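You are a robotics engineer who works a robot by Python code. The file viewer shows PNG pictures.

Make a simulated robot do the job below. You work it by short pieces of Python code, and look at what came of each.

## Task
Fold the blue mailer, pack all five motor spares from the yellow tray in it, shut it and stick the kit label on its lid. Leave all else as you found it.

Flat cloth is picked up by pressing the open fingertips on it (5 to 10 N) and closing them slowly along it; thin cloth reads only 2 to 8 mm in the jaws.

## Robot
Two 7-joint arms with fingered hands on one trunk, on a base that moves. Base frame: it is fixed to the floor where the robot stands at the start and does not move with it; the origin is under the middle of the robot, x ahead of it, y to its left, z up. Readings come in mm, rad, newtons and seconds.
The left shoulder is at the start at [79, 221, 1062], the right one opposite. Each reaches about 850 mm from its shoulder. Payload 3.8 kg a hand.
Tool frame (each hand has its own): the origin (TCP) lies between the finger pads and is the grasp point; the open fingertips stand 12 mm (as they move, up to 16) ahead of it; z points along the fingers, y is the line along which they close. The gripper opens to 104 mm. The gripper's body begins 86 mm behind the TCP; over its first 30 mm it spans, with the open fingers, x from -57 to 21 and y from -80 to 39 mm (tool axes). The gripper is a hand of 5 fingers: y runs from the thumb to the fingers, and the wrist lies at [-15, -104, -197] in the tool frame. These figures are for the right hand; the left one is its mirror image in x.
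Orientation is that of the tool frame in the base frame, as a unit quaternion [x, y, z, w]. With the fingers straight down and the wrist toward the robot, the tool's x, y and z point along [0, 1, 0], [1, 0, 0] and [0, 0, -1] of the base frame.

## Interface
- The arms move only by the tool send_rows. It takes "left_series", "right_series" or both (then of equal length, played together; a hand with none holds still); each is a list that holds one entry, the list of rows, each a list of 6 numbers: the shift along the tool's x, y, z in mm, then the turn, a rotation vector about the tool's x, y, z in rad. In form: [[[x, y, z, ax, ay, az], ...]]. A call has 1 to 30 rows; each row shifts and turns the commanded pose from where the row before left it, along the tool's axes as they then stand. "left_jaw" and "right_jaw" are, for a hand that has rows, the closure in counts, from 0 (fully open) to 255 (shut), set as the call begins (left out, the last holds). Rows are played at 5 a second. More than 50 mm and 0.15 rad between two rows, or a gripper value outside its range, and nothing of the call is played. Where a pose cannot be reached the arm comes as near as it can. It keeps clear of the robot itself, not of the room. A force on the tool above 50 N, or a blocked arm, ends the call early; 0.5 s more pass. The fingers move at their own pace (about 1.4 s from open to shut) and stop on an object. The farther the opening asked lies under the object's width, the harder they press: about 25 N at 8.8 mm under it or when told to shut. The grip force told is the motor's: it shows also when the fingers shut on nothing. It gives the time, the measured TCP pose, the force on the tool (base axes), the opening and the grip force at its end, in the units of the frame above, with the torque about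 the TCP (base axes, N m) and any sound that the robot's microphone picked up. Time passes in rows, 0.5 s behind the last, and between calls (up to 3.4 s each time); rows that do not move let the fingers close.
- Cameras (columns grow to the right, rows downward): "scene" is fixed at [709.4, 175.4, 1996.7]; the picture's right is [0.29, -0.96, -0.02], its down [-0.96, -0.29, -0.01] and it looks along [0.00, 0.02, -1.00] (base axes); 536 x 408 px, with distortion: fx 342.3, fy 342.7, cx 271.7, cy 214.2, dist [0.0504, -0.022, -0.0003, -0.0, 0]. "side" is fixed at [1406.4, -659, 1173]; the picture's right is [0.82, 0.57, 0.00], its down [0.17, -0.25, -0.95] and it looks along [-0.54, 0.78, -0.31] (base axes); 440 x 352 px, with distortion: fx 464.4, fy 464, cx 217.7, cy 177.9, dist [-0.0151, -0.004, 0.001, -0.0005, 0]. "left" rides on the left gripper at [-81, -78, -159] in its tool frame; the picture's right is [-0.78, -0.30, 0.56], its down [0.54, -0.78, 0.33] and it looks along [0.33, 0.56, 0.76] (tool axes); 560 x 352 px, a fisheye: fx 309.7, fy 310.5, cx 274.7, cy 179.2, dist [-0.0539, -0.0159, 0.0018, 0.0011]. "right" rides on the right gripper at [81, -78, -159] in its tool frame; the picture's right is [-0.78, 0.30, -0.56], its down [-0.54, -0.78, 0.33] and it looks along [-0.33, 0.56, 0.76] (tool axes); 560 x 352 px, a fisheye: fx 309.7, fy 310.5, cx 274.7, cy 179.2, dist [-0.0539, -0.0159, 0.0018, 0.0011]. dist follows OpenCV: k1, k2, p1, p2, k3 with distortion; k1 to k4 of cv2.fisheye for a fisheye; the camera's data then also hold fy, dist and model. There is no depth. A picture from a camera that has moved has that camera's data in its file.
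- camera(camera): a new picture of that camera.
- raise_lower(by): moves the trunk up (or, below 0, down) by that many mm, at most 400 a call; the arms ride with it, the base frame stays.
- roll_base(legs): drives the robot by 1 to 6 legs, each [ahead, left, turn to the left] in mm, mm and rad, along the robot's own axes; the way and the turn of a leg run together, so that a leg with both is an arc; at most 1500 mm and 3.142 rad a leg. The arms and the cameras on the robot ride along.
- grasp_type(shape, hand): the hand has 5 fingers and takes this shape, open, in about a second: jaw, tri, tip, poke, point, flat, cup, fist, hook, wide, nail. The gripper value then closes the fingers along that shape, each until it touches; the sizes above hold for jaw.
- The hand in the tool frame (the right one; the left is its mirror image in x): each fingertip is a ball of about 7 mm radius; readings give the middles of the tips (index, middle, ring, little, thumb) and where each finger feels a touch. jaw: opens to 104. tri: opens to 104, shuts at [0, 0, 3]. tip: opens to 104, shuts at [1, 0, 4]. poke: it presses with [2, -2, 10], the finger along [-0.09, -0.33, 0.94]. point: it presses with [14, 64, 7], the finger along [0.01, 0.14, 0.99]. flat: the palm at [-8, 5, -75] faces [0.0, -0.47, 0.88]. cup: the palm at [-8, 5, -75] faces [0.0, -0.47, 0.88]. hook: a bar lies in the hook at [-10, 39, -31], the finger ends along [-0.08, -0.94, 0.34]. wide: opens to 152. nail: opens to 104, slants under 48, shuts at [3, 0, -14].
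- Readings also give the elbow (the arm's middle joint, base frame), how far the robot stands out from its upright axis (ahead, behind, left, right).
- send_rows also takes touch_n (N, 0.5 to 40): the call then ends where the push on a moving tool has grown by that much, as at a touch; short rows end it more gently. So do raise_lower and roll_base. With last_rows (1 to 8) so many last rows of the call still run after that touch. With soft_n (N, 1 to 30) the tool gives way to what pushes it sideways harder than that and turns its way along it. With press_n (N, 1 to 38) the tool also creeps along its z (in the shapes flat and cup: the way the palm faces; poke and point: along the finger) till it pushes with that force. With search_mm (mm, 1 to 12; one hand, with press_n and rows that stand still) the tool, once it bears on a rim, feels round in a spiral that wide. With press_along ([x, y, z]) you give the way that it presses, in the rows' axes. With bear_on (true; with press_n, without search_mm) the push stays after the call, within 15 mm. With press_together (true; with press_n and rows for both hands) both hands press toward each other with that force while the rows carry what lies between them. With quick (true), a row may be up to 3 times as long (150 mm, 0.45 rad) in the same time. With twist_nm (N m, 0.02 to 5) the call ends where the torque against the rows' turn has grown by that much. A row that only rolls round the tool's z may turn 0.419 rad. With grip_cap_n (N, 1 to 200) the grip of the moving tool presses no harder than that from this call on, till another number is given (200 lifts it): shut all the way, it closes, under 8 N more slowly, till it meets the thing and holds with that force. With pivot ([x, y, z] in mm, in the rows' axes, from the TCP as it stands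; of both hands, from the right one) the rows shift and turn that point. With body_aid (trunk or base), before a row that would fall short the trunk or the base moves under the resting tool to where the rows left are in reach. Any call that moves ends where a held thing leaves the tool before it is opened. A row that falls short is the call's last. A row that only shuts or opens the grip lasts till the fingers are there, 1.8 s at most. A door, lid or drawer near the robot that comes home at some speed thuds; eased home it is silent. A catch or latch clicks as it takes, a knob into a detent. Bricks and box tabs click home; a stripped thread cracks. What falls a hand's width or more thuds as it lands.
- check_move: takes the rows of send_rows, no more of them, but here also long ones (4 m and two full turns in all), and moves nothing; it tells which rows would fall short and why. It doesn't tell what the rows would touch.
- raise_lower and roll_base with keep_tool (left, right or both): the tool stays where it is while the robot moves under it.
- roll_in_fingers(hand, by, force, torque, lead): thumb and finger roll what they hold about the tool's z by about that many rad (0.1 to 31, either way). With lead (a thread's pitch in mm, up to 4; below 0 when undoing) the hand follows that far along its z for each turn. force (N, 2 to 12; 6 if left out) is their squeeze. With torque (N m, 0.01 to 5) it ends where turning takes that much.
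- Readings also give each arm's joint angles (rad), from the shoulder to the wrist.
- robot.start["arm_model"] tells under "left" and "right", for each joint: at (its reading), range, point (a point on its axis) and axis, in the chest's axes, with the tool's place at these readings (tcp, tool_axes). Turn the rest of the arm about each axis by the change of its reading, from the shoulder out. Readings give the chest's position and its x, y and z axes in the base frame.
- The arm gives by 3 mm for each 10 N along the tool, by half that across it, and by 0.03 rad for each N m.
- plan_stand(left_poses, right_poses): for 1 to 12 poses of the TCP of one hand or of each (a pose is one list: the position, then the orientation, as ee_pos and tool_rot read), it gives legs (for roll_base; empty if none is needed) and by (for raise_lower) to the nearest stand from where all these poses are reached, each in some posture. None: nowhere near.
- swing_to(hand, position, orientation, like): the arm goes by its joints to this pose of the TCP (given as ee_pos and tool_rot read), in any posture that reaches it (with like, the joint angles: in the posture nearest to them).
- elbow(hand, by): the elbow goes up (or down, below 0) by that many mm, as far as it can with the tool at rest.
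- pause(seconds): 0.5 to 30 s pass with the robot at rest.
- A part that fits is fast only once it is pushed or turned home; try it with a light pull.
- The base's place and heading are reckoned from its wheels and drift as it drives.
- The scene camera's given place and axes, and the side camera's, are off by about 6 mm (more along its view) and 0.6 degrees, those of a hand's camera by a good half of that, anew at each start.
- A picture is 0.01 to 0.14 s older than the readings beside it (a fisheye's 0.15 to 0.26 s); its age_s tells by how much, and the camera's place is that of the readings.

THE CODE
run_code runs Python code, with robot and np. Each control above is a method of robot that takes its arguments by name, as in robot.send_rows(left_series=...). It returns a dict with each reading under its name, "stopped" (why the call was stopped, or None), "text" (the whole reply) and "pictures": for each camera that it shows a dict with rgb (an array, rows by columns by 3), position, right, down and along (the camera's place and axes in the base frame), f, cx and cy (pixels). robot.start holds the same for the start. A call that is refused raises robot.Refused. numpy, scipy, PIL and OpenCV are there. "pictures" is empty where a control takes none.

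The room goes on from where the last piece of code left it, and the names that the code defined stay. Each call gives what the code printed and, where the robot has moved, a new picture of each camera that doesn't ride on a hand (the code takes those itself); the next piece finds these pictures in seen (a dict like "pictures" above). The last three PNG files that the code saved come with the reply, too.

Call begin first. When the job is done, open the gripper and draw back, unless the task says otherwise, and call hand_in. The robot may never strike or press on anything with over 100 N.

Request:
begin()

```text
The code runs in /workdir/runs/start0.
clock: 0.0
left_ee_pos: [344.4, 430.0, 1009.9]
left_tool_rot: [0.707, 0.708, 0.0, 0.0]
left_wrist_force: [-0.3, 0.9, 1.2]
left_torque: [0.0, 0.0, 0.02]
left_width: 103.8
left_grasp_force: 0.0
left_shape: jaw
left_fingertips: [[-6.2, 57.8, 3.6], [10.1, 59.0, 3.9], [28.3, 59.3, 0.2], [43.1, 56.6, -19.1], [-0.1, -59.5, 2.4]]
left_joint angles: [1.733, 2.183, -1.005, 2.292, 1.834, -1.269, 0.183]
left_elbow: [-66.6, 473.8, 1091.5]
right_ee_pos: [422.8, 81.4, 988.7]
right_tool_rot: [0.707, 0.707, -0.001, 0.0]
right_wrist_force: [0.3, -0.2, 0.3]
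right_torque: [0.03, 0.02, 0.04]
right_width: 103.6
right_grasp_force: 0.2
right_shape: jaw
right_fingertips: [[6.1, 58.3, 3.1], [-10.6, 58.6, 4.5], [-28.4, 59.3, -0.5], [-42.7, 56.8, -18.5], [0.1, -59.1, 2.8]]
right_joint angles: [2.208, 0.234, -1.503, 1.963, -1.796, 1.672, -1.431]
right_elbow: [349.5, -258.1, 1173.7]
trunk travel left (down, up): [-150.0, 306.0]
robot x, y, heading: [-1.3, 0.6, -0.0]
stands out: [499.0, 316.0, 541.0, 317.0]
chest position: [41.4, 0.4, 1071.9]
chest axes: [[0.97, 0.0, -0.2429], [0.0, 1.0, -0.0001], [0.2429, 0.0001, 0.97]]
at 0 s; pictures: scene, side
```

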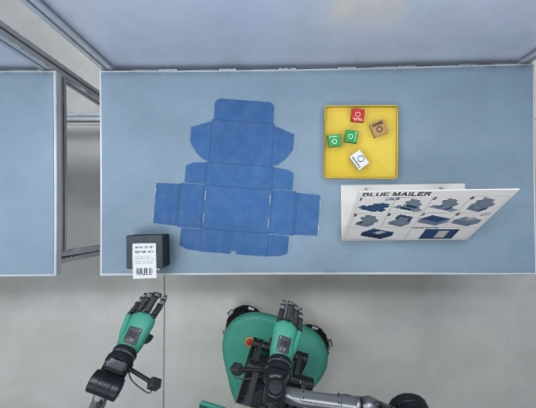

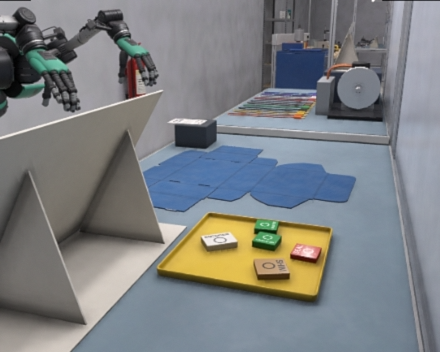

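```python
from PIL import Image
import cv2, json
print(robot.start.keys())
for k,v in robot.start.items():
    if k not in('pictures','text'): print(k, v)
P=robot.start['pictures']
for k in P: print(k,{a:b for a,b in P[k].items() if a!='rgb'})
def save(rgb,name,s=2,crop=None):
    im=Image.fromarray(np.asarray(rgb).astype(np.uint8))
    if crop: im=im.crop(crop)
    im=im.resize((int(im.width*s),int(im.height*s)),Image.LANCZOS); im.save(name)
save(P['scene']['rgb'],'scene.png',4,(100,60,536,300))
r=robot.camera(camera='right'); save(r['pictures']['right']['rgb'],'r.png',2)
print({a:b for a,b in r['pictures']['right'].items() if a!='rgb'})
r=robot.camera(camera='left'); save(r['pictures']['left']['rgb'],'l.png',2)
```

```text
dict_keys(['stopped', 'text', 'clock', 'left_ee_pos', 'left_tool_rot', 'left_wrist_force', 'left_torque', 'left_width', 'left_grasp_force', 'left_shape', 'left_fingertips', 'left_joint angles', 'left_elbow', 'right_ee_pos', 'right_tool_rot', 'right_wrist_force', 'right_torque', 'right_width', 'right_grasp_force', 'right_shape', 'right_fingertips', 'right_joint angles', 'right_elbow', 'trunk travel left (down, up)', 'robot x, y, heading', 'stands out', 'chest position', 'chest axes', 'pictures', 'arm_model'])
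stopped None
clock 0.0
left_ee_pos [344.4, 430.0, 1009.9]
left_tool_rot [0.707, 0.708, 0.0, 0.0]
left_wrist_force [-0.3, 0.9, 1.2]
left_torque [0.0, 0.0, 0.02]
left_width 103.8
left_grasp_force 0.0
left_shape jaw
left_fingertips [[-6.2, 57.8, 3.6], [10.1, 59.0, 3.9], [28.3, 59.3, 0.2], [43.1, 56.6, -19.1], [-0.1, -59.5, 2.4]]
left_joint angles [1.733, 2.183, -1.005, 2.292, 1.834, -1.269, 0.183]
left_elbow [-66.6, 473.8, 1091.5]
right_ee_pos [422.8, 81.4, 988.7]
right_tool_rot [0.707, 0.707, -0.001, 0.0]
right_wrist_force [0.3, -0.2, 0.3]
right_torque [0.03, 0.02, 0.04]
right_width 103.6
right_grasp_force 0.2
right_shape jaw
right_fingertips [[6.1, 58.3, 3.1], [-10.6, 58.6, 4.5], [-28.4, 59.3, -0.5], [-42.7, 56.8, -18.5], [0.1, -59.1, 2.8]]
right_joint angles [2.208, 0.234, -1.503, 1.963, -1.796, 1.672, -1.431]
right_elbow [349.5, -258.1, 1173.7]
trunk travel left (down, up) [-150.0, 306.0]
robot x, y, heading [-1.3, 0.6, -0.0]
stands out [499.0, 316.0, 541.0, 317.0]
chest position [41.4, 0.4, 1071.9]
chest axes [[0.97, 0.0, -0.2429], [0.0, 1.0, -0.0001], [0.2429, 0.0001, 0.97]]
arm_model {'left': {'at': [1.73346, 2.18411, -1.00479, 2.29092, 1.83486, -1.26868, 0.18291], 'range': [[-1.15192, 2.96706], [-0.40143, 2.56563], [-2.56563, 2.56563], [0.03491, 2.51327], [-2.86234, 2.86234], [-2.00713, 2.00713], [-3.00197, 3.00197]], 'point': [[39.7, 151.9, 0.2], [39.7, 221.0, 0.2], [-10.1, 292.6, -7.9], [-108.6, 474.1, -8.0], [-23.5, 483.5, 59.5], [159.7, 444.7, 180.7], [202.5, 444.7, 146.1]], 'axis': [[0.0, -1.0, -0.0001], [-0.1621, -0.0001, 0.9868], [0.568, -0.8177, 0.0932], [0.5695, 0.3088, -0.7617], [-0.8212, 0.1741, -0.5434], [-0.1147, -0.9832, -0.1417], [-0.778, 0.0002, 0.6282]], 'slides': [False, False, False, False, False, False, False], 'tcp': [309.0, 429.6, 14.7], 'tool_axes':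 [[0.0004, 1.0, 0.0002], [0.97, -0.0005, 0.2433], [0.2433, 0.0001, -0.97]]}, 'right': {'at': [2.20749, 0.23387, -1.50273, 1.96384, -1.79664, 1.6715, -1.43204], 'range': [[-1.15192, 2.96706], [-0.40143, 2.56563], [-2.56563, 2.56563], [0.03491, 2.51327], [-2.86234, 2.86234], [-2.00713, 2.00713], [-3.00197, 3.00197]], 'point': [[39.7, -152.2, 0.2], [39.7, -221.2, 0.2], [108.2, -241.5, 50.9], [272.4, -260.2, 174.8], [278.1, -152.2, 188.2], [241.2, 67.6, 178.4], [284.0, 67.6, 143.8]], 'axis': [[0.0, -1.0, -0.0001], [0.5947, 0.0001, -0.804], [0.7821, -0.2318, 0.5784], [-0.606, -0.0663, 0.7927], [-0.1652, 0.9853, -0.0439], [-0.6227, -0.1387, -0.7701], [0.7775, 0.0003, -0.6288]], 'slides': [False, False, False, False, False, False, False], 'tcp': [390.4, 82.6, 12.4], 'tool_axes': [[-0.0004, 1.0, -0.0001], [0.9701, 0.0004, 0.2425], [0.2425, 0.0, -0.9701]]}}
scene {'position': array([ 709.4,  175.4, 1996.7]), 'right': array([ 0.2883, -0.9573, -0.022 ]), 'down': array([-0.9575, -0.2882, -0.0089]), 'along': array([ 0.0022,  0.0237, -0.9997]), 'f': 342.3, 'cx': 271.7, 'cy': 214.2, 'fy': 342.7, 'dist': array([ 0.0504, -0.022 , -0.0003, -0.    ,  0.    ]), 'model': 'radial', 'age_s': 0.089}
right {'position': array([ 345.5,  164.4, 1148.4]), 'right': array([ 0.2981, -0.7753,  0.5569]), 'down': array([-0.7763, -0.5363, -0.3311]), 'along': array([ 0.5553, -0.3335, -0.7618]), 'f': 309.7, 'cx': 274.7, 'cy': 179.2, 'fy': 310.5, 'dist': array([-0.0539, -0.0159,  0.0018,  0.0011]), 'model': 'fisheye', 'age_s': 0.209}
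left {'position': array([ 266.4,  349.8, 1169.3]), 'right': array([-0.2959, -0.7754, -0.5579]), 'down': array([-0.7768,  0.5352, -0.3317]), 'along': array([ 0.5557,  0.3352, -0.7607]), 'f': 309.7, 'cx': 274.7, 'cy': 179.2, 'fy': 310.5, 'dist': array([-0.0539, -0.0159,  0.0018,  0.0011]), 'model': 'fisheye', 'age_s': 0.177}
side {'position': array([1406.4, -659. , 1173. ]), 'right': array([0.8244, 0.566 , 0.    ]), 'down': array([ 0.1735, -0.2527, -0.9519]), 'along': array([-0.5388,  0.7847, -0.3065]), 'f': 464.4, 'cx': 217.7, 'cy': 177.9, 'fy': 464.0, 'dist': array([-0.0151, -0.004 ,  0.001 , -0.0005,  0.    ]), 'model': 'radial', 'age_s': 0.107}
{'position': array([ 345.5,  164.4, 1148.4]), 'right': array([ 0.2981, -0.7753,  0.5569]), 'down': array([-0.7763, -0.5363, -0.3311]), 'along': array([ 0.5553, -0.3335, -0.7618]), 'f': 309.7, 'cx': 274.7, 'cy': 179.2, 'fy': 310.5, 'dist': array([-0.0539, -0.0159,  0.0018,  0.0011]), 'model': 'fisheye', 'age_s': 0.209}
at 0 s; pictures: scene.png, r.png, l.png
```

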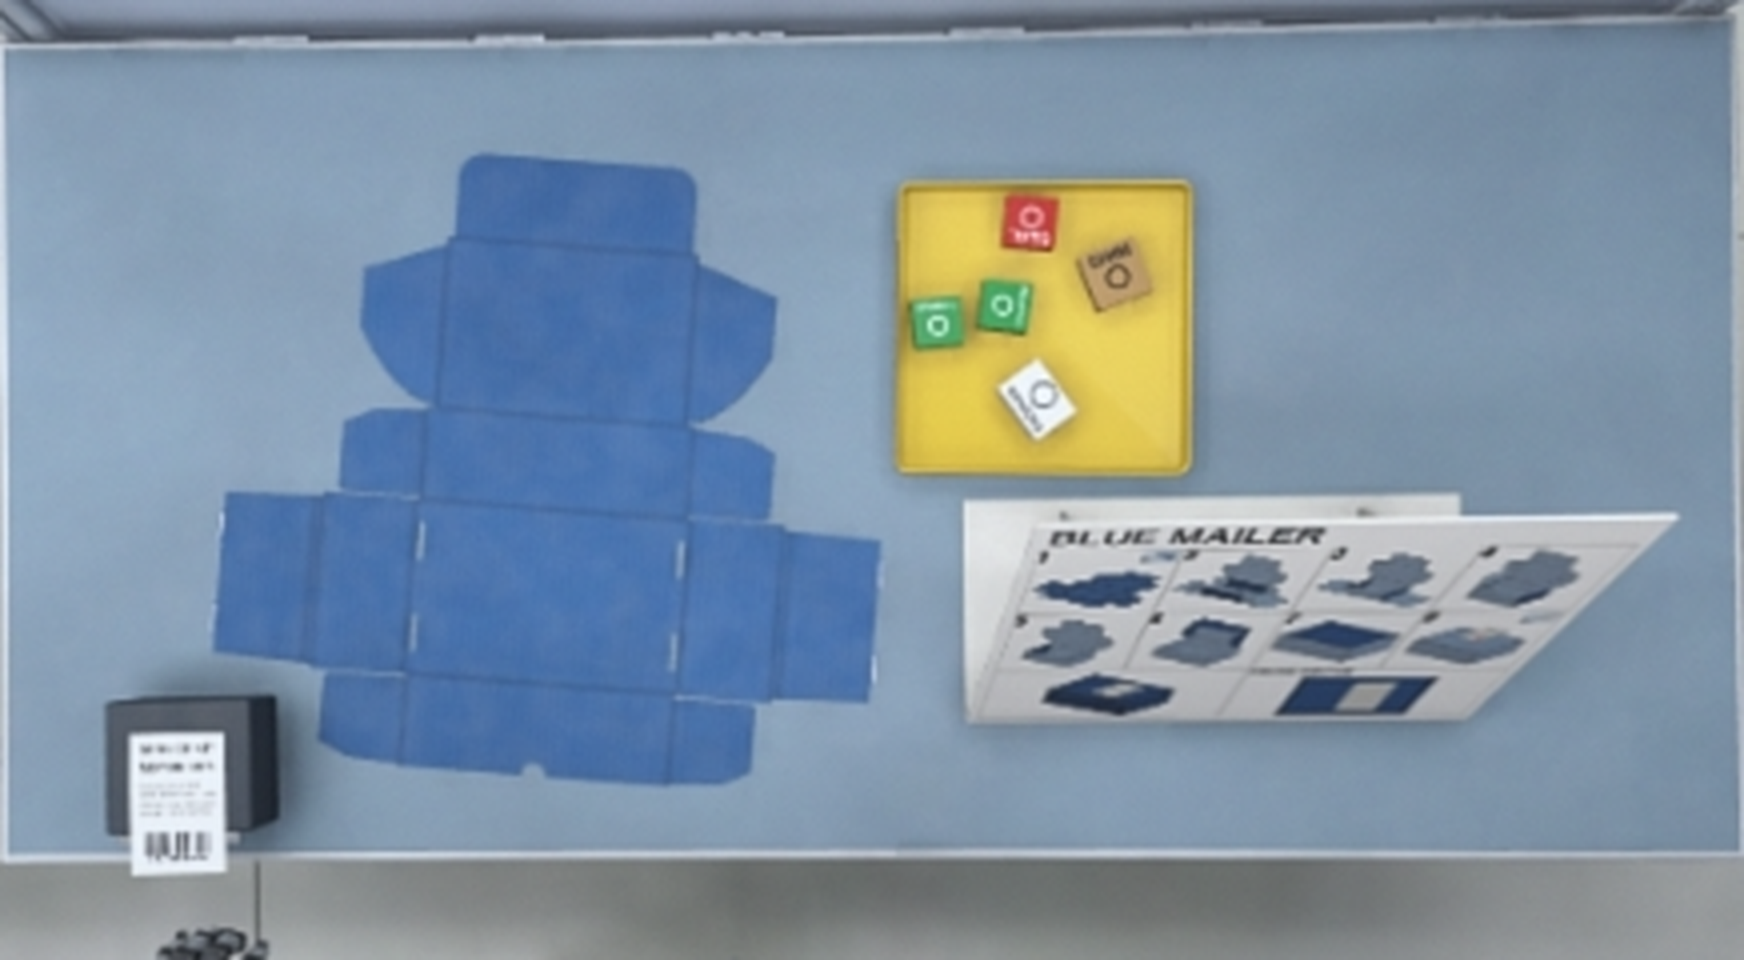

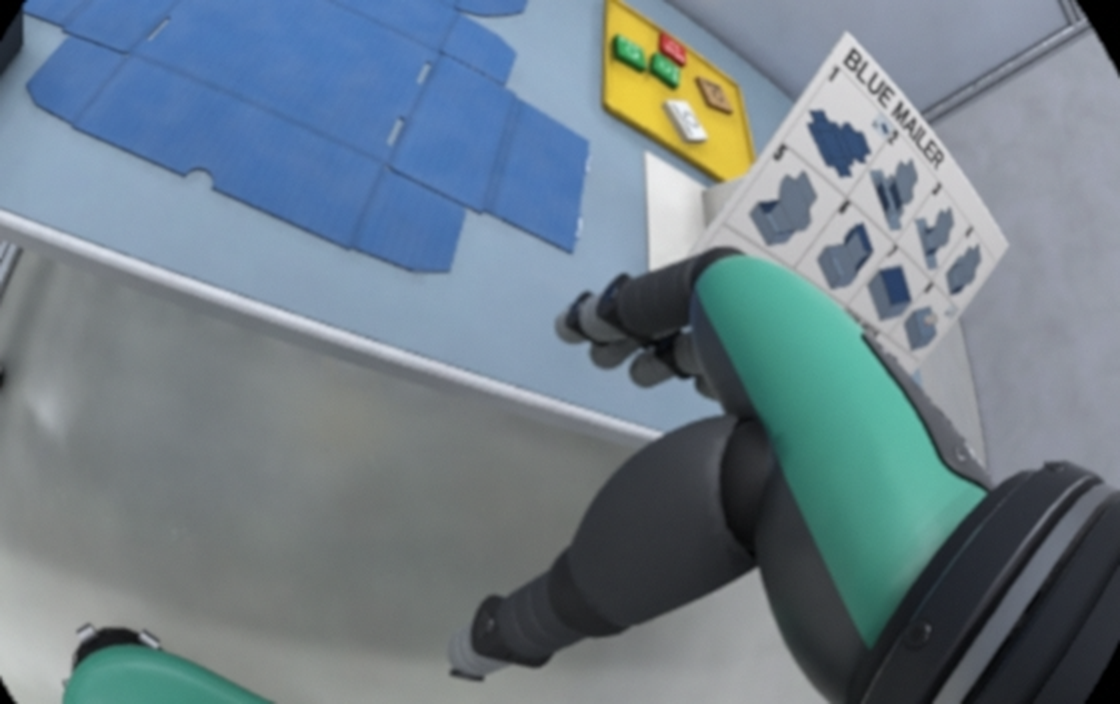

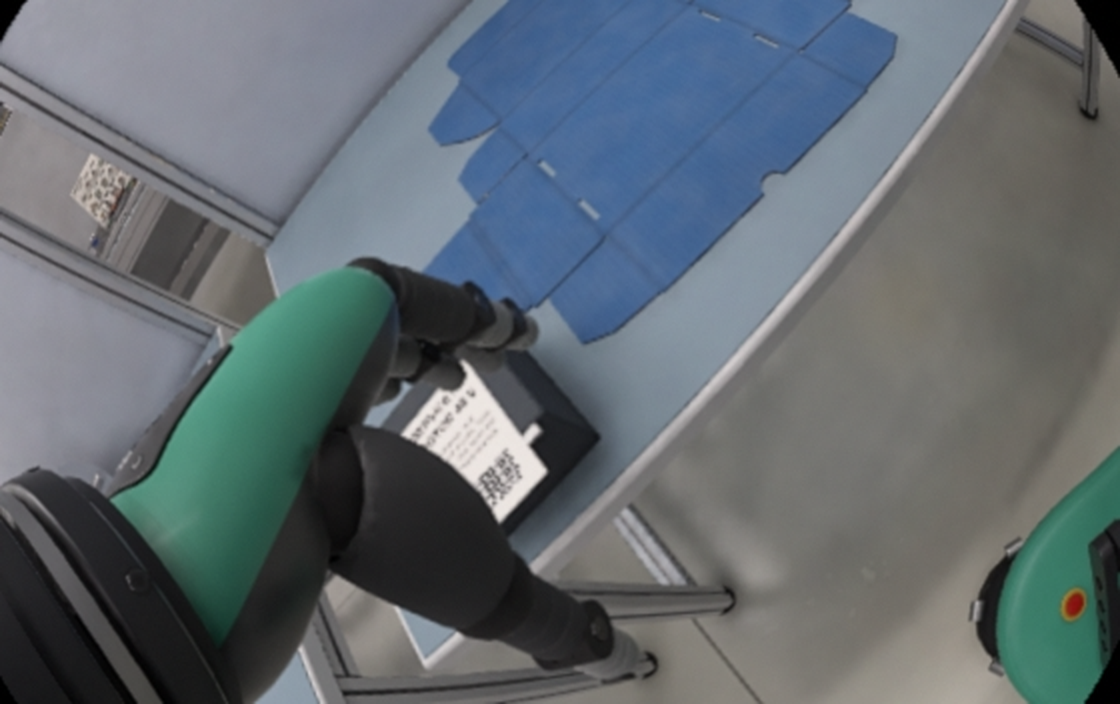

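```python
from scipy.spatial.transform import Rotation as Rot
import time
np.set_printoptions(precision=1,suppress=True,linewidth=160)
def ray(c,u,v):
    K=np.array([[c['f'],0,c['cx']],[0,c.get('fy',c['f']),c['cy']],[0,0,1.]])
    p=np.array([[[u,v]]],float)
    if c.get('model')=='fisheye': n=cv2.fisheye.undistortPoints(p,K,np.array(c['dist'],float))[0,0]
    else: n=cv2.undistortPoints(p,K,np.array(c['dist'],float))[0,0]
    d=n[0]*np.array(c['right'])+n[1]*np.array(c['down'])+np.array(c['along'])
    return np.array(c['position'],float),d/np.linalg.norm(d)
def proj(c,X):
    X=np.atleast_2d(np.array(X,float))-np.array(c['position'])
    x=X@np.array(c['right']);y=X@np.array(c['down']);z=X@np.array(c['along'])
    d=np.array(c['dist'])
    if c.get('model')=='fisheye':
        r=np.hypot(x,y)+1e-9; th=np.arctan2(r,z); thd=th*(1+d[0]*th**2+d[1]*th**4+d[2]*th**6+d[3]*th**8)
        a=thd*x/r;b=thd*y/r
    else:
        a=x/z;b=y/z;r2=a*a+b*b;k=1+d[0]*r2+d[1]*r2**2+d[4]*r2**3
        a,b=a*k+2*d[2]*a*b+d[3]*(r2+2*a*a),b*k+d[2]*(r2+2*b*b)+2*d[3]*a*b
    return np.stack([c['f']*a+c['cx'],c.get('fy',c['f'])*b+c['cy']],-1)
def onz(c,u,v,z):
    o,d=ray(c,u,v); return o+d*(z-o[2])/d[2]
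def tri(obs):
    A=np.zeros((3,3));b=np.zeros(3);rs=[]
    for c,u,v in obs:
        o,d=ray(c,u,v);M=np.eye(3)-np.outer(d,d);A+=M;b+=M@o;rs.append((o,M))
    X=np.linalg.solve(A,b)
    return X,[round(float(np.linalg.norm(M@(X-o))),1) for o,M in rs]
def cam(n): return robot.camera(camera=n)['pictures'][n]
cS=P['scene'];cD=P['side'];cR=cam('right');cL=cam('left')
def S4(x,y): return (cS,100+(x+.5)/4-.5,60+(y+.5)/4-.5)
def H2(c,x,y): return (c,(x+.5)/2-.5,(y+.5)/2-.5)
print('notch',tri([S4(534,765),H2(cR,200,170),H2(cL,768,177)]))
print('front right corner',tri([S4(675,697),H2(cR,388,165),H2(cL,802,50)]))
print('front left corner',tri([S4(408,672),H2(cR,133,53),H2(cL,605,236)]))
print('front left ear',tri([S4(318,742),H2(cR,27,88),H2(cL,584,343)]))
print('board top left',tri([S4(1037,522),H2(cR,848,32),(cD,162,91)]))
print('board top right',tri([S4(1678,516),H2(cR,1009,243)]))
save(cD['rgb'],'side.png',3)
```

```text
notch (array([552.8, 294.2, 811.9]), [1.0, 2.6, 1.9])
front right corner (array([644.1, 192.5, 813.8]), [2.4, 4.1, 3.2])
front left corner (array([600.1, 422.5, 809.6]), [3.0, 6.2, 3.8])
front left ear (array([521.6, 475.8, 811.6]), [6.1, 7.0, 1.2])
board top left (array([ 840.3,  -11.2, 1067.5]), [2.5, 3.3, 3.3])
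board top right (array([ 960.1, -403. , 1073. ]), [1.7, 1.7])
at 0 s; pictures: side.png
```

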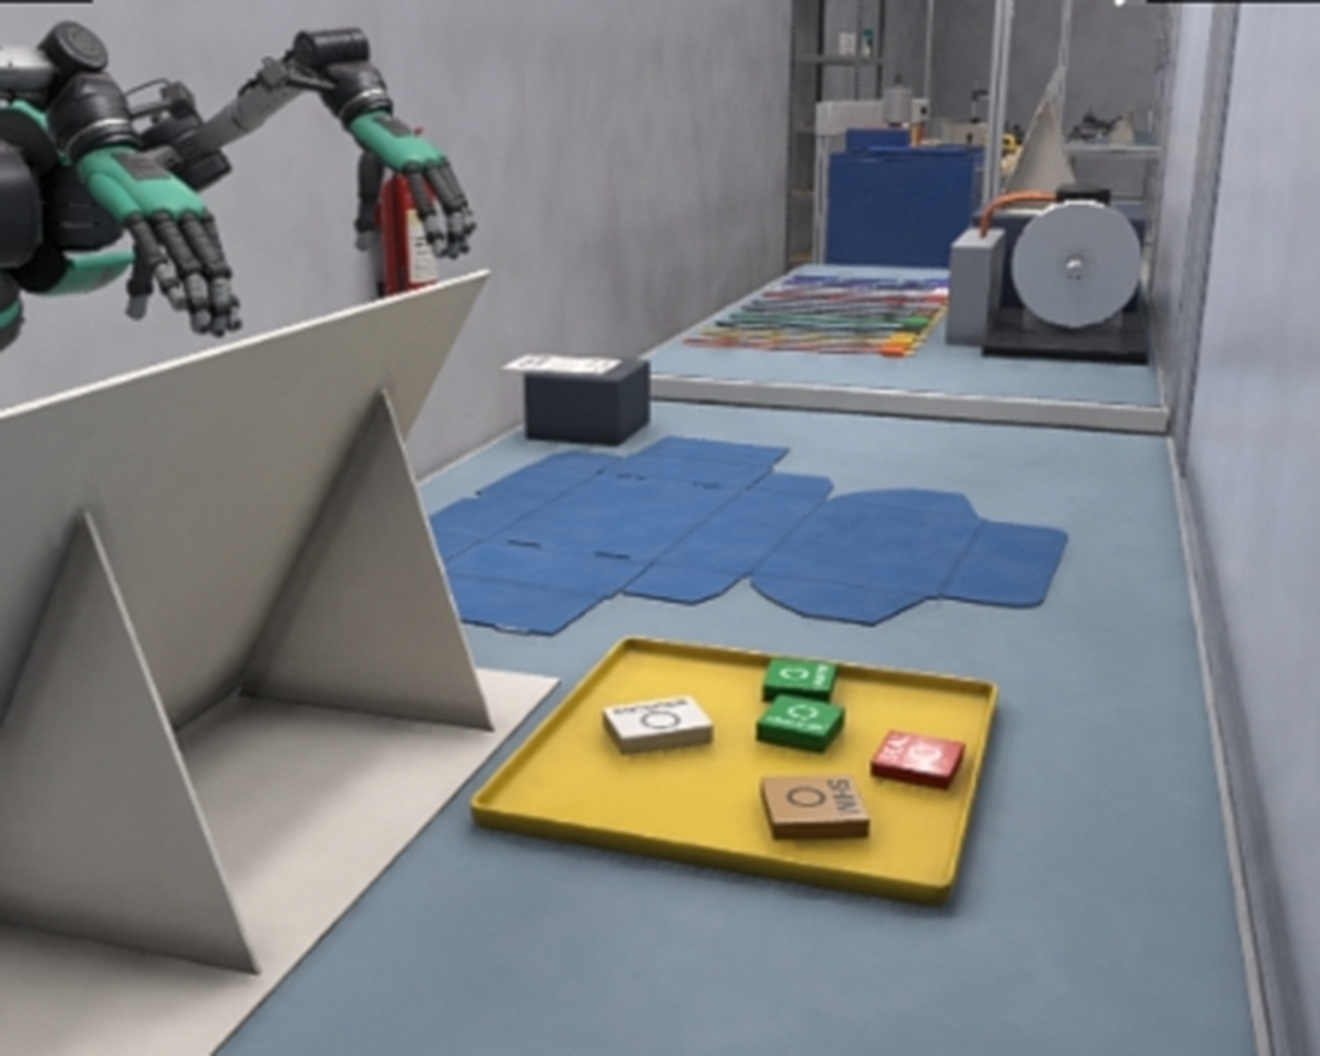

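```python
ZT=811
for n,p in dict(bl=(968,718),br=(1470,718),tedgeL=(5,858),tedgeR=(1740,853),tbackL=(5,45),tbackR=(1730,20),
   FL=(408,672),FR=(675,697),BL=(419,497),BR=(688,519),LL=(431,404),LR=(691,424),TL=(451,236),TR=(697,254),tuckL=(462,154),tuckR=(696,171),
   fwL=(400,765),fwR=(668,784),sLf=(312,664),sLb=(324,492),iLf=(213,650),iLb=(227,491),sRf=(773,700),sRb=(783,527),iRf=(868,701),iRb=(880,541),
   trayA=(898,182),trayB=(1194,182),trayC=(1192,474),trayD=(895,472)).items():
    print(n,onz(*S4(*p),ZT))
ST={k:v for k,v in robot.start.items()}
def upd(r):
    for k,v in r.items():
        if k not in('pictures',): ST[k]=v
    return r
def pose(h): return np.array(ST[h+'_ee_pos'],float),Rot.from_quat(ST[h+'_tool_rot'])
def brief(r,hs=('left','right')):
    s='t=%.1f stop=%s'%(r.get('clock',-1),r.get('stopped'))
    for h in hs:
        s+='\n %s p=%s F=%s w=%s g=%s'%(h,np.array(r[h+'_ee_pos']),np.array(r[h+'_wrist_force']),r[h+'_width'],r[h+'_grasp_force'])
    print(s)
def mkrows(p0,R0,wps,step=30,astep=0.12):
    rows=[];p=np.array(p0,float);R=R0
    for (p1,R1) in wps:
        p1=np.array(p1,float); R1=R if R1 is None else R1
        rv=(R.inv()*R1).as_rotvec();n=max(1,int(np.ceil(max(np.linalg.norm(p1-p)/step,np.linalg.norm(rv)/astep)-1e-9)))
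        pa,Ra=p,R
        for i in range(1,n+1):
            pn=pa+(p1-pa)*i/n;Rn=Ra*Rot.from_rotvec(rv*i/n)
            rows.append([float(x) for x in list(R.inv().apply(pn-p))+list((R.inv()*Rn).as_rotvec())]);p,R=pn,Rn
    return rows
r=robot.check_move(right_series=[[[0,0,-10,0,0,0]]]);print(r)
```

```text
bl [699.3 -51.6 811. ]
br [ 821.5 -452.2  811. ]
tedgeL [343.7 709.3 811. ]
tedgeR [ 777.3 -691.5  811. ]
tbackL [1015.5  911.7  811. ]
tbackR [1439.7 -485.2  811. ]
FL [597.3 423.1 811. ]
FR [643.5 194.9 811. ]
BL [745.3 457.9 811. ]
BR [794.2 228.5 811. ]
LL [825.6 471.1 811. ]
LR [873.7 249.8 811. ]
TL [969.7 496.1 811. ]
TR [1015.6  287.1  811. ]
tuckL [1040.1  507.1  811. ]
tuckR [1083.6  308.5  811. ]
fwL [518.3 406.3 811. ]
fwR [569.9 179.  811. ]
sLf [579.9 504.9 811. ]
sLb [725.7 538.2 811. ]
iLf [566.8 590.6 811. ]
iLb [702.2 619.  811. ]
sRf [665.6 113.  811. ]
sRb [811.2 147.8 811. ]
iRf [688.5  34.5 811. ]
iRb [823.5  64.3 811. ]
trayA [1123.1  138.8  811. ]
trayB [1192.  -102.3  811. ]
trayC [ 953.9 -173.1  811. ]
trayD [884.1  69.1 811. ]
{'stopped': None, 'text': 'every row is in reach\nright fingertips at the last pose, as now bent (base frame): [[480.0, 89.0, 996.0], [481.0, 72.0, 995.0], [481.0, 55.0, 999.0], [479.0, 40.0, 1018.0], [363.0, 83.0, 997.0]]', 'every row is in reach': '', 'right fingertips at the last pose, as now bent (base frame)': [[480.0, 89.0, 996.0], [481.0, 72.0, 995.0], [481.0, 55.0, 999.0], [479.0, 40.0, 1018.0], [363.0, 83.0, 997.0]], 'pictures': {}}
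at 0 s; pictures: scene, side
```

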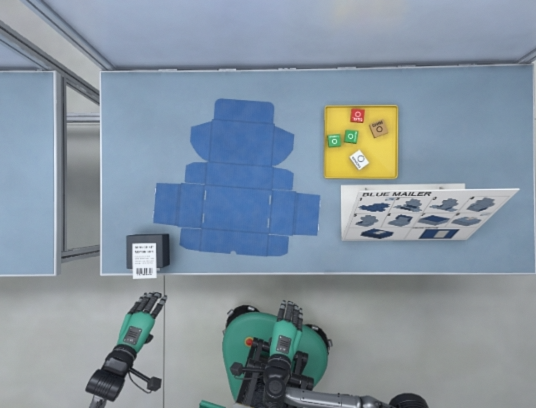

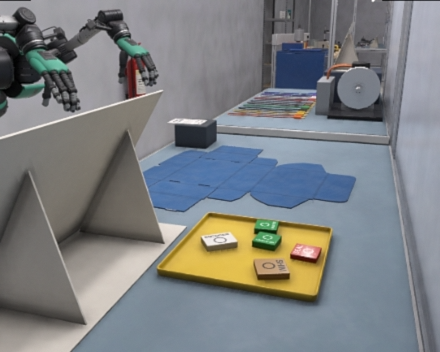

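```python
R0=Rot.from_matrix(np.array([[0,1,0],[1,0,0],[0,0,-1.]]).T)
def Rz(a): return Rot.from_euler('z',a,degrees=True)
def Ry(a): return Rot.from_euler('y',a,degrees=True)
def Rx(a): return Rot.from_euler('x',a,degrees=True)
def send(**k):
    r=robot.send_rows(**k); upd(r); return r
def go(h,wps,step=30,astep=0.12,jaw=None,quiet=False,**k):
    p,R=pose(h); rows=mkrows(p,R,wps,step,astep); r=None
    for i in range(0,len(rows),30):
        a={h+'_series':[rows[i:i+30]]}
        if jaw is not None: a[h+'_jaw']=int(jaw)
        r=send(**a,**k)
        if r['stopped']: break
    if not quiet: brief(r,(h,))
    return r
def chk(h,wps):
    p,R=pose(h); rows=mkrows(p,R,wps,100,0.4)
    r=robot.check_move(**{h+'_series':[rows[:30]]}); print(r['text']); return r
CAMT={'right':np.array([81,-78,-159.]),'left':np.array([-81,-78,-159.])}
p,R=pose('right'); o,d=ray(cR,210,110); dt=R.inv().apply(d); print(dt*100)
C=np.array([830,-230,940.])
Rv=Rz(5)*Ry(-12)*R0
dw=Rv.apply(dt);print(dw*100)
pv=C-dw*340-Rv.apply(CAMT['right']);print(pv)
chk('right',[(pv,Rv)])
```

```text
[-3.8 64.  76.7]
[ 78.6   3.  -61.8]
[ 678.8 -311.5 1010.7]
every row is in reach
right fingertips at the last pose, as now bent (base frame): [[735.0, -299.0, 1020.0], [738.0, -316.0, 1019.0], [738.0, -333.0, 1023.0], [734.0, -349.0, 1041.0], [621.0, -315.0, 996.0]]
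at 0 s; pictures: scene, side
```

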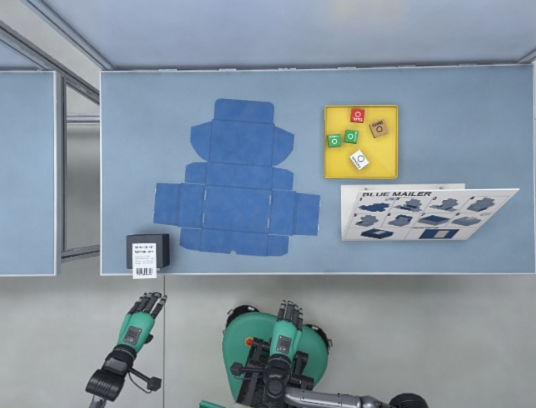

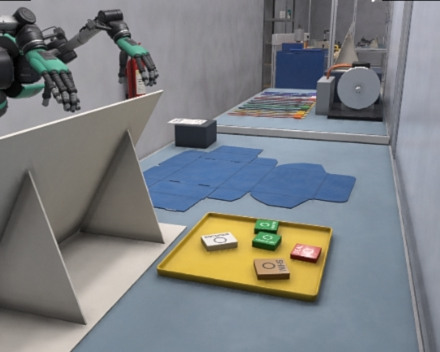

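```python
go('right',[(pv,Rv)])
c=cam('right');save(c['rgb'],'r.png',2)
def rect(c,O,ex,ey,w,h,s,name=None):
    uu,vv=np.meshgrid(np.arange(int(w*s))/s,np.arange(int(h*s))/s)
    X=np.array(O)+uu[...,None]*np.array(ex)+vv[...,None]*np.array(ey)
    q=proj(c,X.reshape(-1,3)).reshape(uu.shape+(2,)).astype(np.float32)
    im=cv2.remap(np.asarray(c['rgb']).astype(np.uint8),q[...,0],q[...,1],cv2.INTER_CUBIC)
    if name: Image.fromarray(im).save(name)
    return im
btl=np.array([840.3,-11.2,1067.5]);bex=np.array([121,-395,0.]);bex/=np.linalg.norm(bex);bey=np.array([699.3,-51.6,811])-btl;bey/=np.linalg.norm(bey)
_=rect(c,btl-10*bex-10*bey,bex,bey,440,320,3.5,'board.png')
```

```text
t=3.9 stop=None
 right p=[ 678.8 -308.8 1009.4] F=[-0.2  1.3 -0.2] w=103.6 g=0.0
at 4 s; pictures: scene, side, r.png, board.png
```

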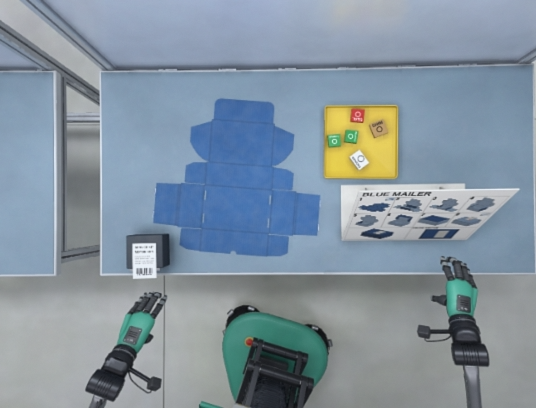

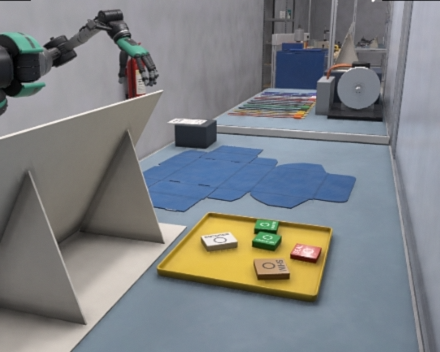

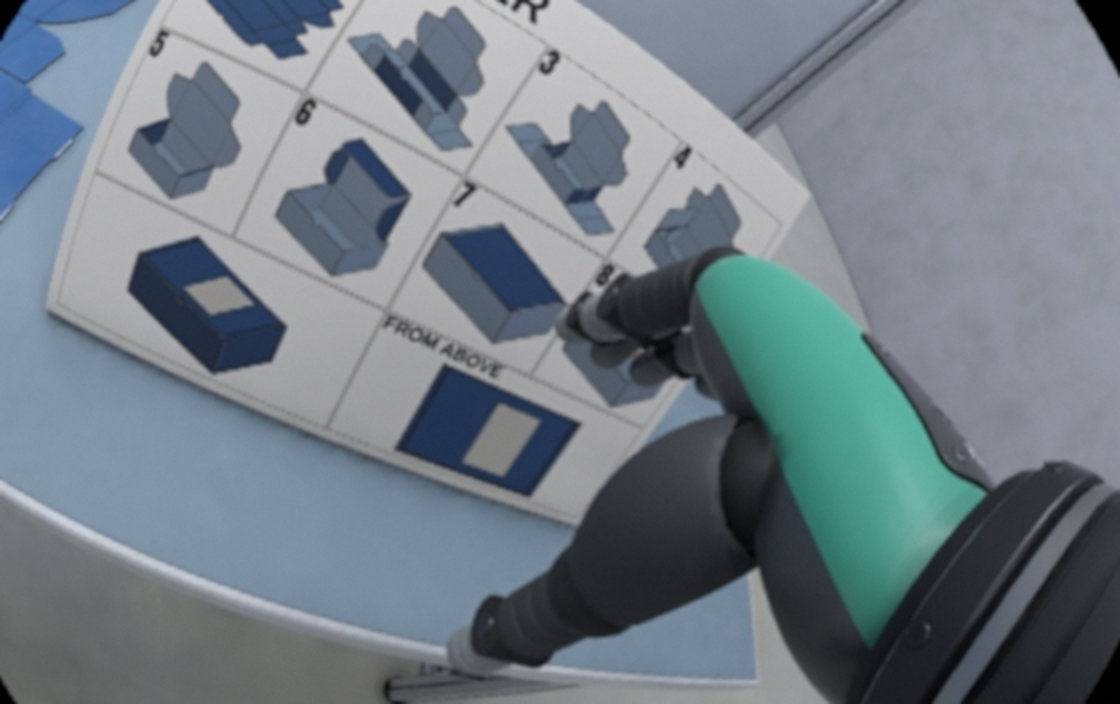

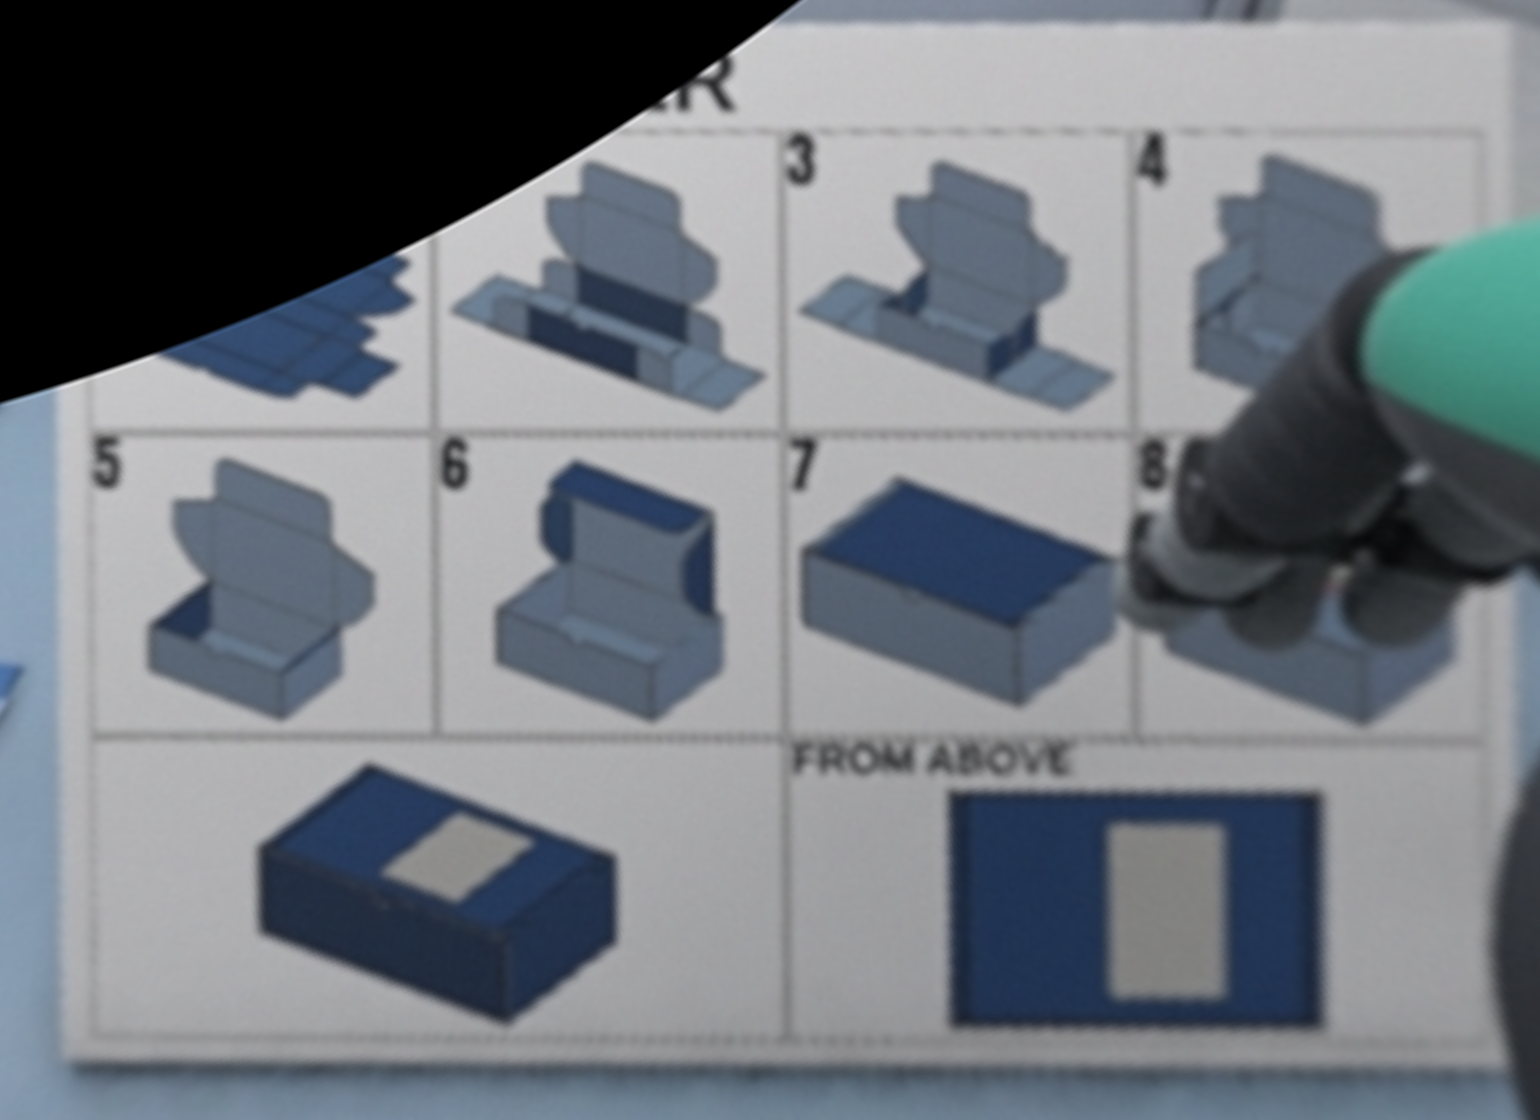

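```python
nb=np.cross(bex,bey); nb=nb if nb[0]<0 else -nb; print(nb*100)
o,d=ray(c,220,170); dt2=pose('right')[1].inv().apply(d)
Rv2=Rz(15)*Ry(-22)*R0; dw=Rv2.apply(dt2)
for nm,(a,b) in dict(b1=(100,110),b2=(340,130)).items():
    Ct=btl+a*bex+b*bey
    pv=Ct-dw*290-Rv2.apply(CAMT['right'])
    tips=pv+Rv2.apply(np.array(ST['right_fingertips']))
    print(pv,(tips-btl)@nb)
    if ((tips-btl)@nb).min()>40:
        go('right',[(pv,Rv2)])
        c=cam('right')
        _=rect(c,btl+(a-130)*bex+(b-110)*bey,bex,bey,260,240,5,nm+'.png')
```

```text
[-83.  -25.4  49.6]
[ 729.8 -176.2 1022.5] [ 72.7  71.9  75.9  92.1 145.7]
t=5.4 stop=None
 right p=[ 731.5 -175.4 1023.5] F=[-0.1 -1.  -0.7] w=103.7 g=0.1
[ 790.5 -408.4 1005.1] [ 72.7  71.9  75.9  92.1 145.7]
t=7.0 stop=None
 right p=[ 756.8 -290.2 1015.1] F=[ 0.9 -0.4 -0.1] w=103.7 g=0.1
at 7 s; pictures: scene, side, b1.png, b2.png
```

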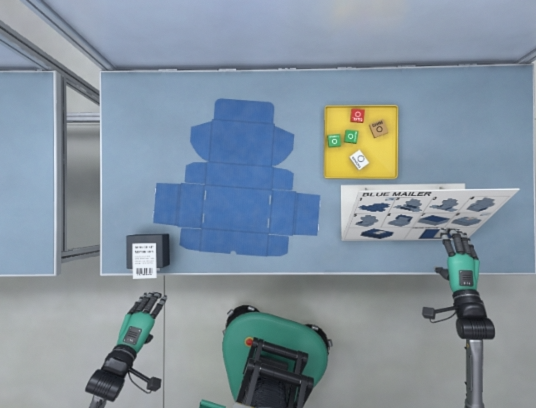

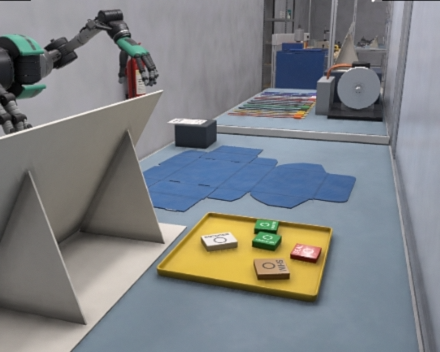

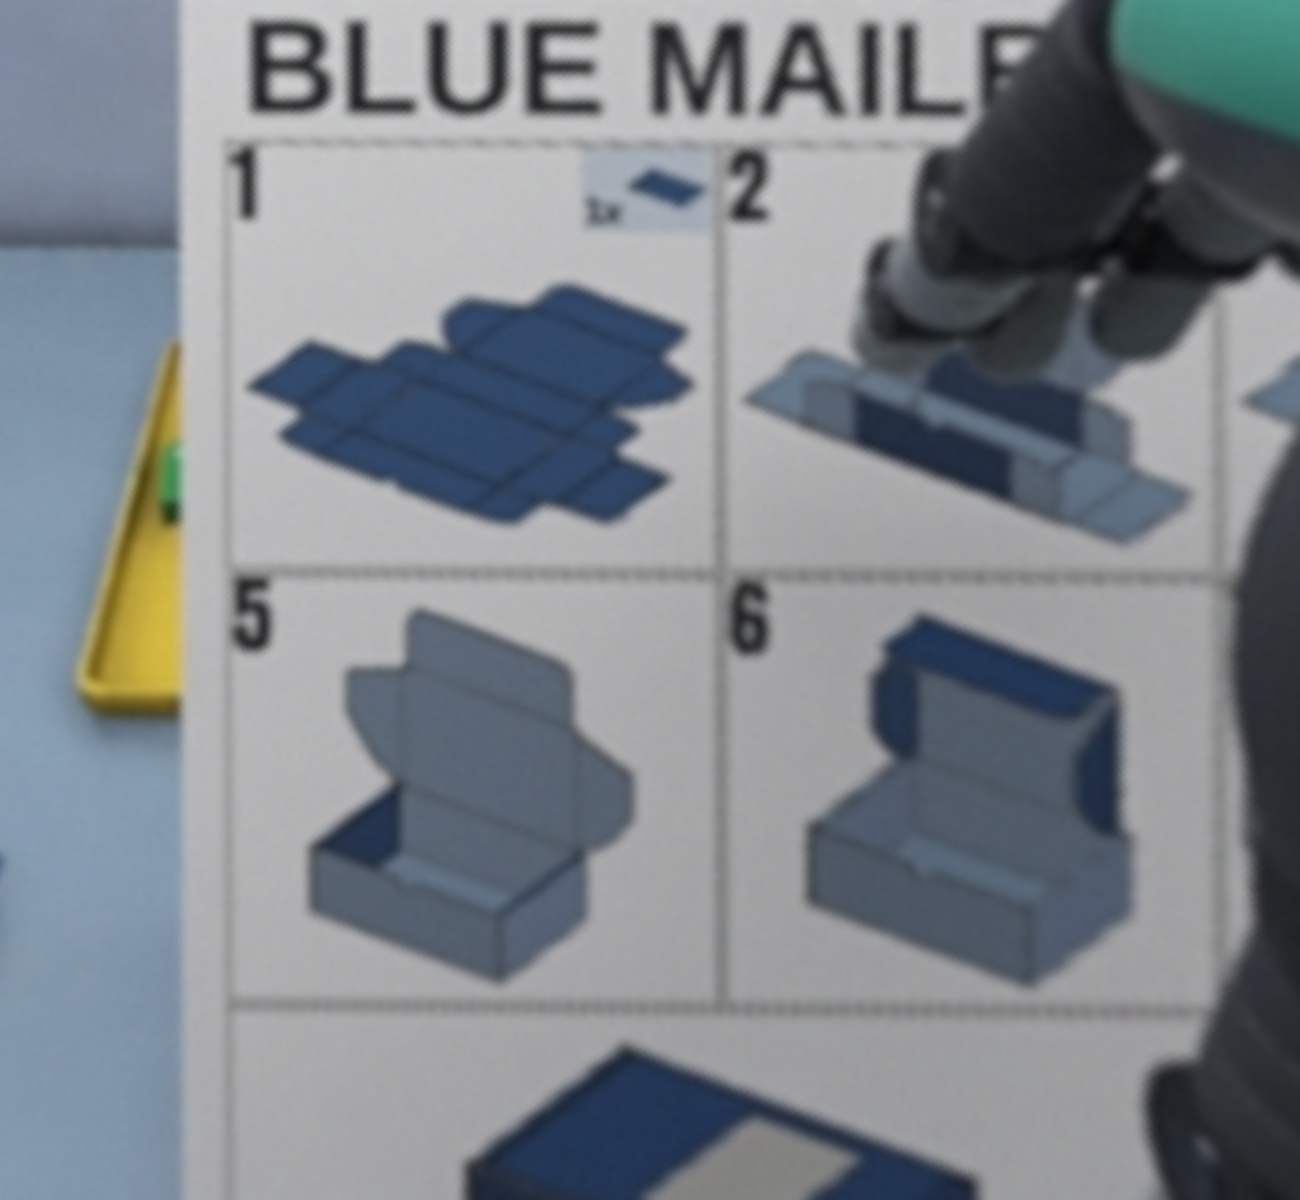

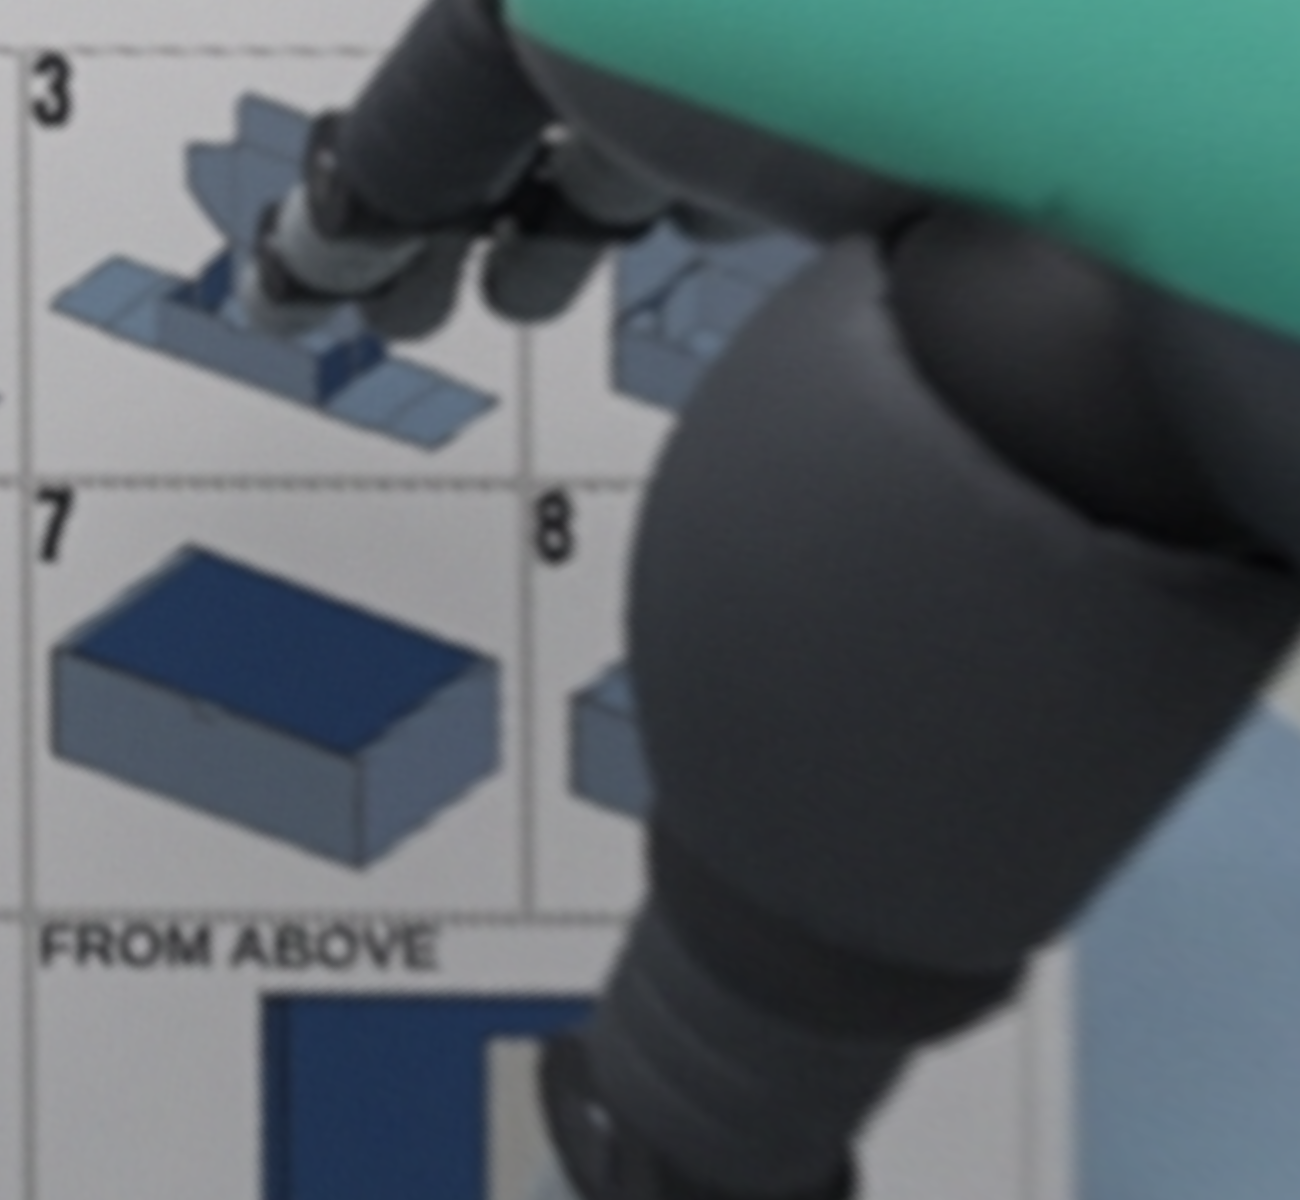

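```python
print(ST['text'])
Rv3=Rz(-12)*Ry(-25)*R0; dw=Rv3.apply(dt2)
Ct=btl+360*bex+130*bey
pv=Ct-dw*360-Rv3.apply(CAMT['right']); print(pv)
tips=pv+Rv3.apply(np.array(ST['right_fingertips']));print((tips-btl)@nb)
chk('right',[(pv,Rv3)])
```

```text
clock: 7.0
left_ee_pos: [344.2, 430.2, 1010.2]
left_tool_rot: [0.707, 0.708, 0.0, 0.0]
left_wrist_force: [0.1, -0.6, 0.1]
left_torque: [-0.02, -0.02, 0.03]
left_width: 103.8
left_grasp_force: 0.0
left_shape: jaw
left_fingertips: [[-6.2, 57.8, 3.6], [10.1, 59.0, 3.9], [28.3, 59.3, 0.2], [43.1, 56.6, -19.1], [-0.1, -59.5, 2.4]]
left_joint angles: [1.742, 2.182, -1.002, 2.288, 1.838, -1.278, 0.183]
left_elbow: [-67.1, 477.3, 1086.9]
right_ee_pos: [756.8, -290.2, 1015.1]
right_tool_rot: [0.598, 0.778, 0.153, 0.118]
right_wrist_force: [0.9, -0.4, -0.1]
right_torque: [0.01, 0.01, 0.0]
right_width: 103.7
right_grasp_force: 0.1
right_shape: jaw
right_fingertips: [[6.1, 58.3, 3.1], [-10.6, 58.6, 4.5], [-28.4, 59.3, -0.5], [-42.7, 56.8, -18.5], [0.1, -59.1, 2.8]]
right_joint angles: [2.072, 0.888, -1.677, 1.23, -1.56, 0.681, -3.014]
right_elbow: [277.9, -429.9, 1110.8]
right hand out of reach, approached as far as the arm can: row 5 (row 5: joint 7 at its end (1 is at the shoulder); short by 18.0 mm and 0.0 rad)
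right joints allow a turn about the tool's z of: [1.92, 0.0]
trunk travel left (down, up): [-150.0, 306.0]
robot x, y, heading: [-1.3, 0.6, -0.0]
stands out: [828.0, 316.0, 541.0, 492.0]
chest position: [42.2, 0.4, 1069.4]
chest axes: [[0.9694, 0.0, -0.2454], [0.0, 1.0, -0.0001], [0.2454, 0.0001, 0.9694]]
[ 724.9 -357.4 1037.6]
[136.1 141.9 153.  174.1 195. ]
every row is in reach
right fingertips at the last pose, as now bent (base frame): [[780.0, -362.0, 1059.0], [778.0, -379.0, 1058.0], [773.0, -395.0, 1062.0], [760.0, -407.0, 1079.0], [675.0, -345.0, 1011.0]]
at 7 s; pictures: scene, side
```

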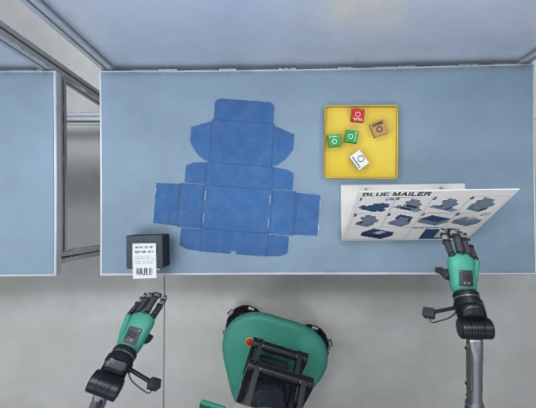

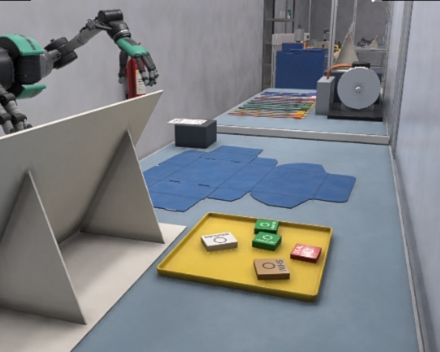

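```python
STD=('clock','ee_pos','tool_rot','wrist_force','torque:','width','grasp_force','_shape','fingertips:','joint angles','_elbow','trunk travel','robot x','stands out','chest ')
def extra(r):
    return [l for l in r['text'].split('\n') if not any(s in l.split(':')[0]+':' for s in STD)]
def brief(r,hs=('left','right')):
    s='t=%.1f stop=%s'%(r.get('clock',-1),r.get('stopped'))
    for h in hs:
        s+='\n %s p=%s F=%s w=%s g=%s'%(h,np.array(r[h+'_ee_pos']),np.array(r[h+'_wrist_force']),r[h+'_width'],r[h+'_grasp_force'])
    for l in extra(r): s+='\n   | '+l
    print(s)
go('right',[(pv,Rv3)])
c=cam('right')
_=rect(c,btl+200*bex+10*bey,bex,bey,230,290,4.5,'b2.png')
```

```text
t=8.4 stop=None
 right p=[ 727.3 -358.5 1036. ] F=[-0.5  0.2  0.1] w=103.7 g=0.0
   | right joints allow a turn about the tool's z of: [1.745, -0.349]
at 8 s; pictures: scene, side, b2.png
```

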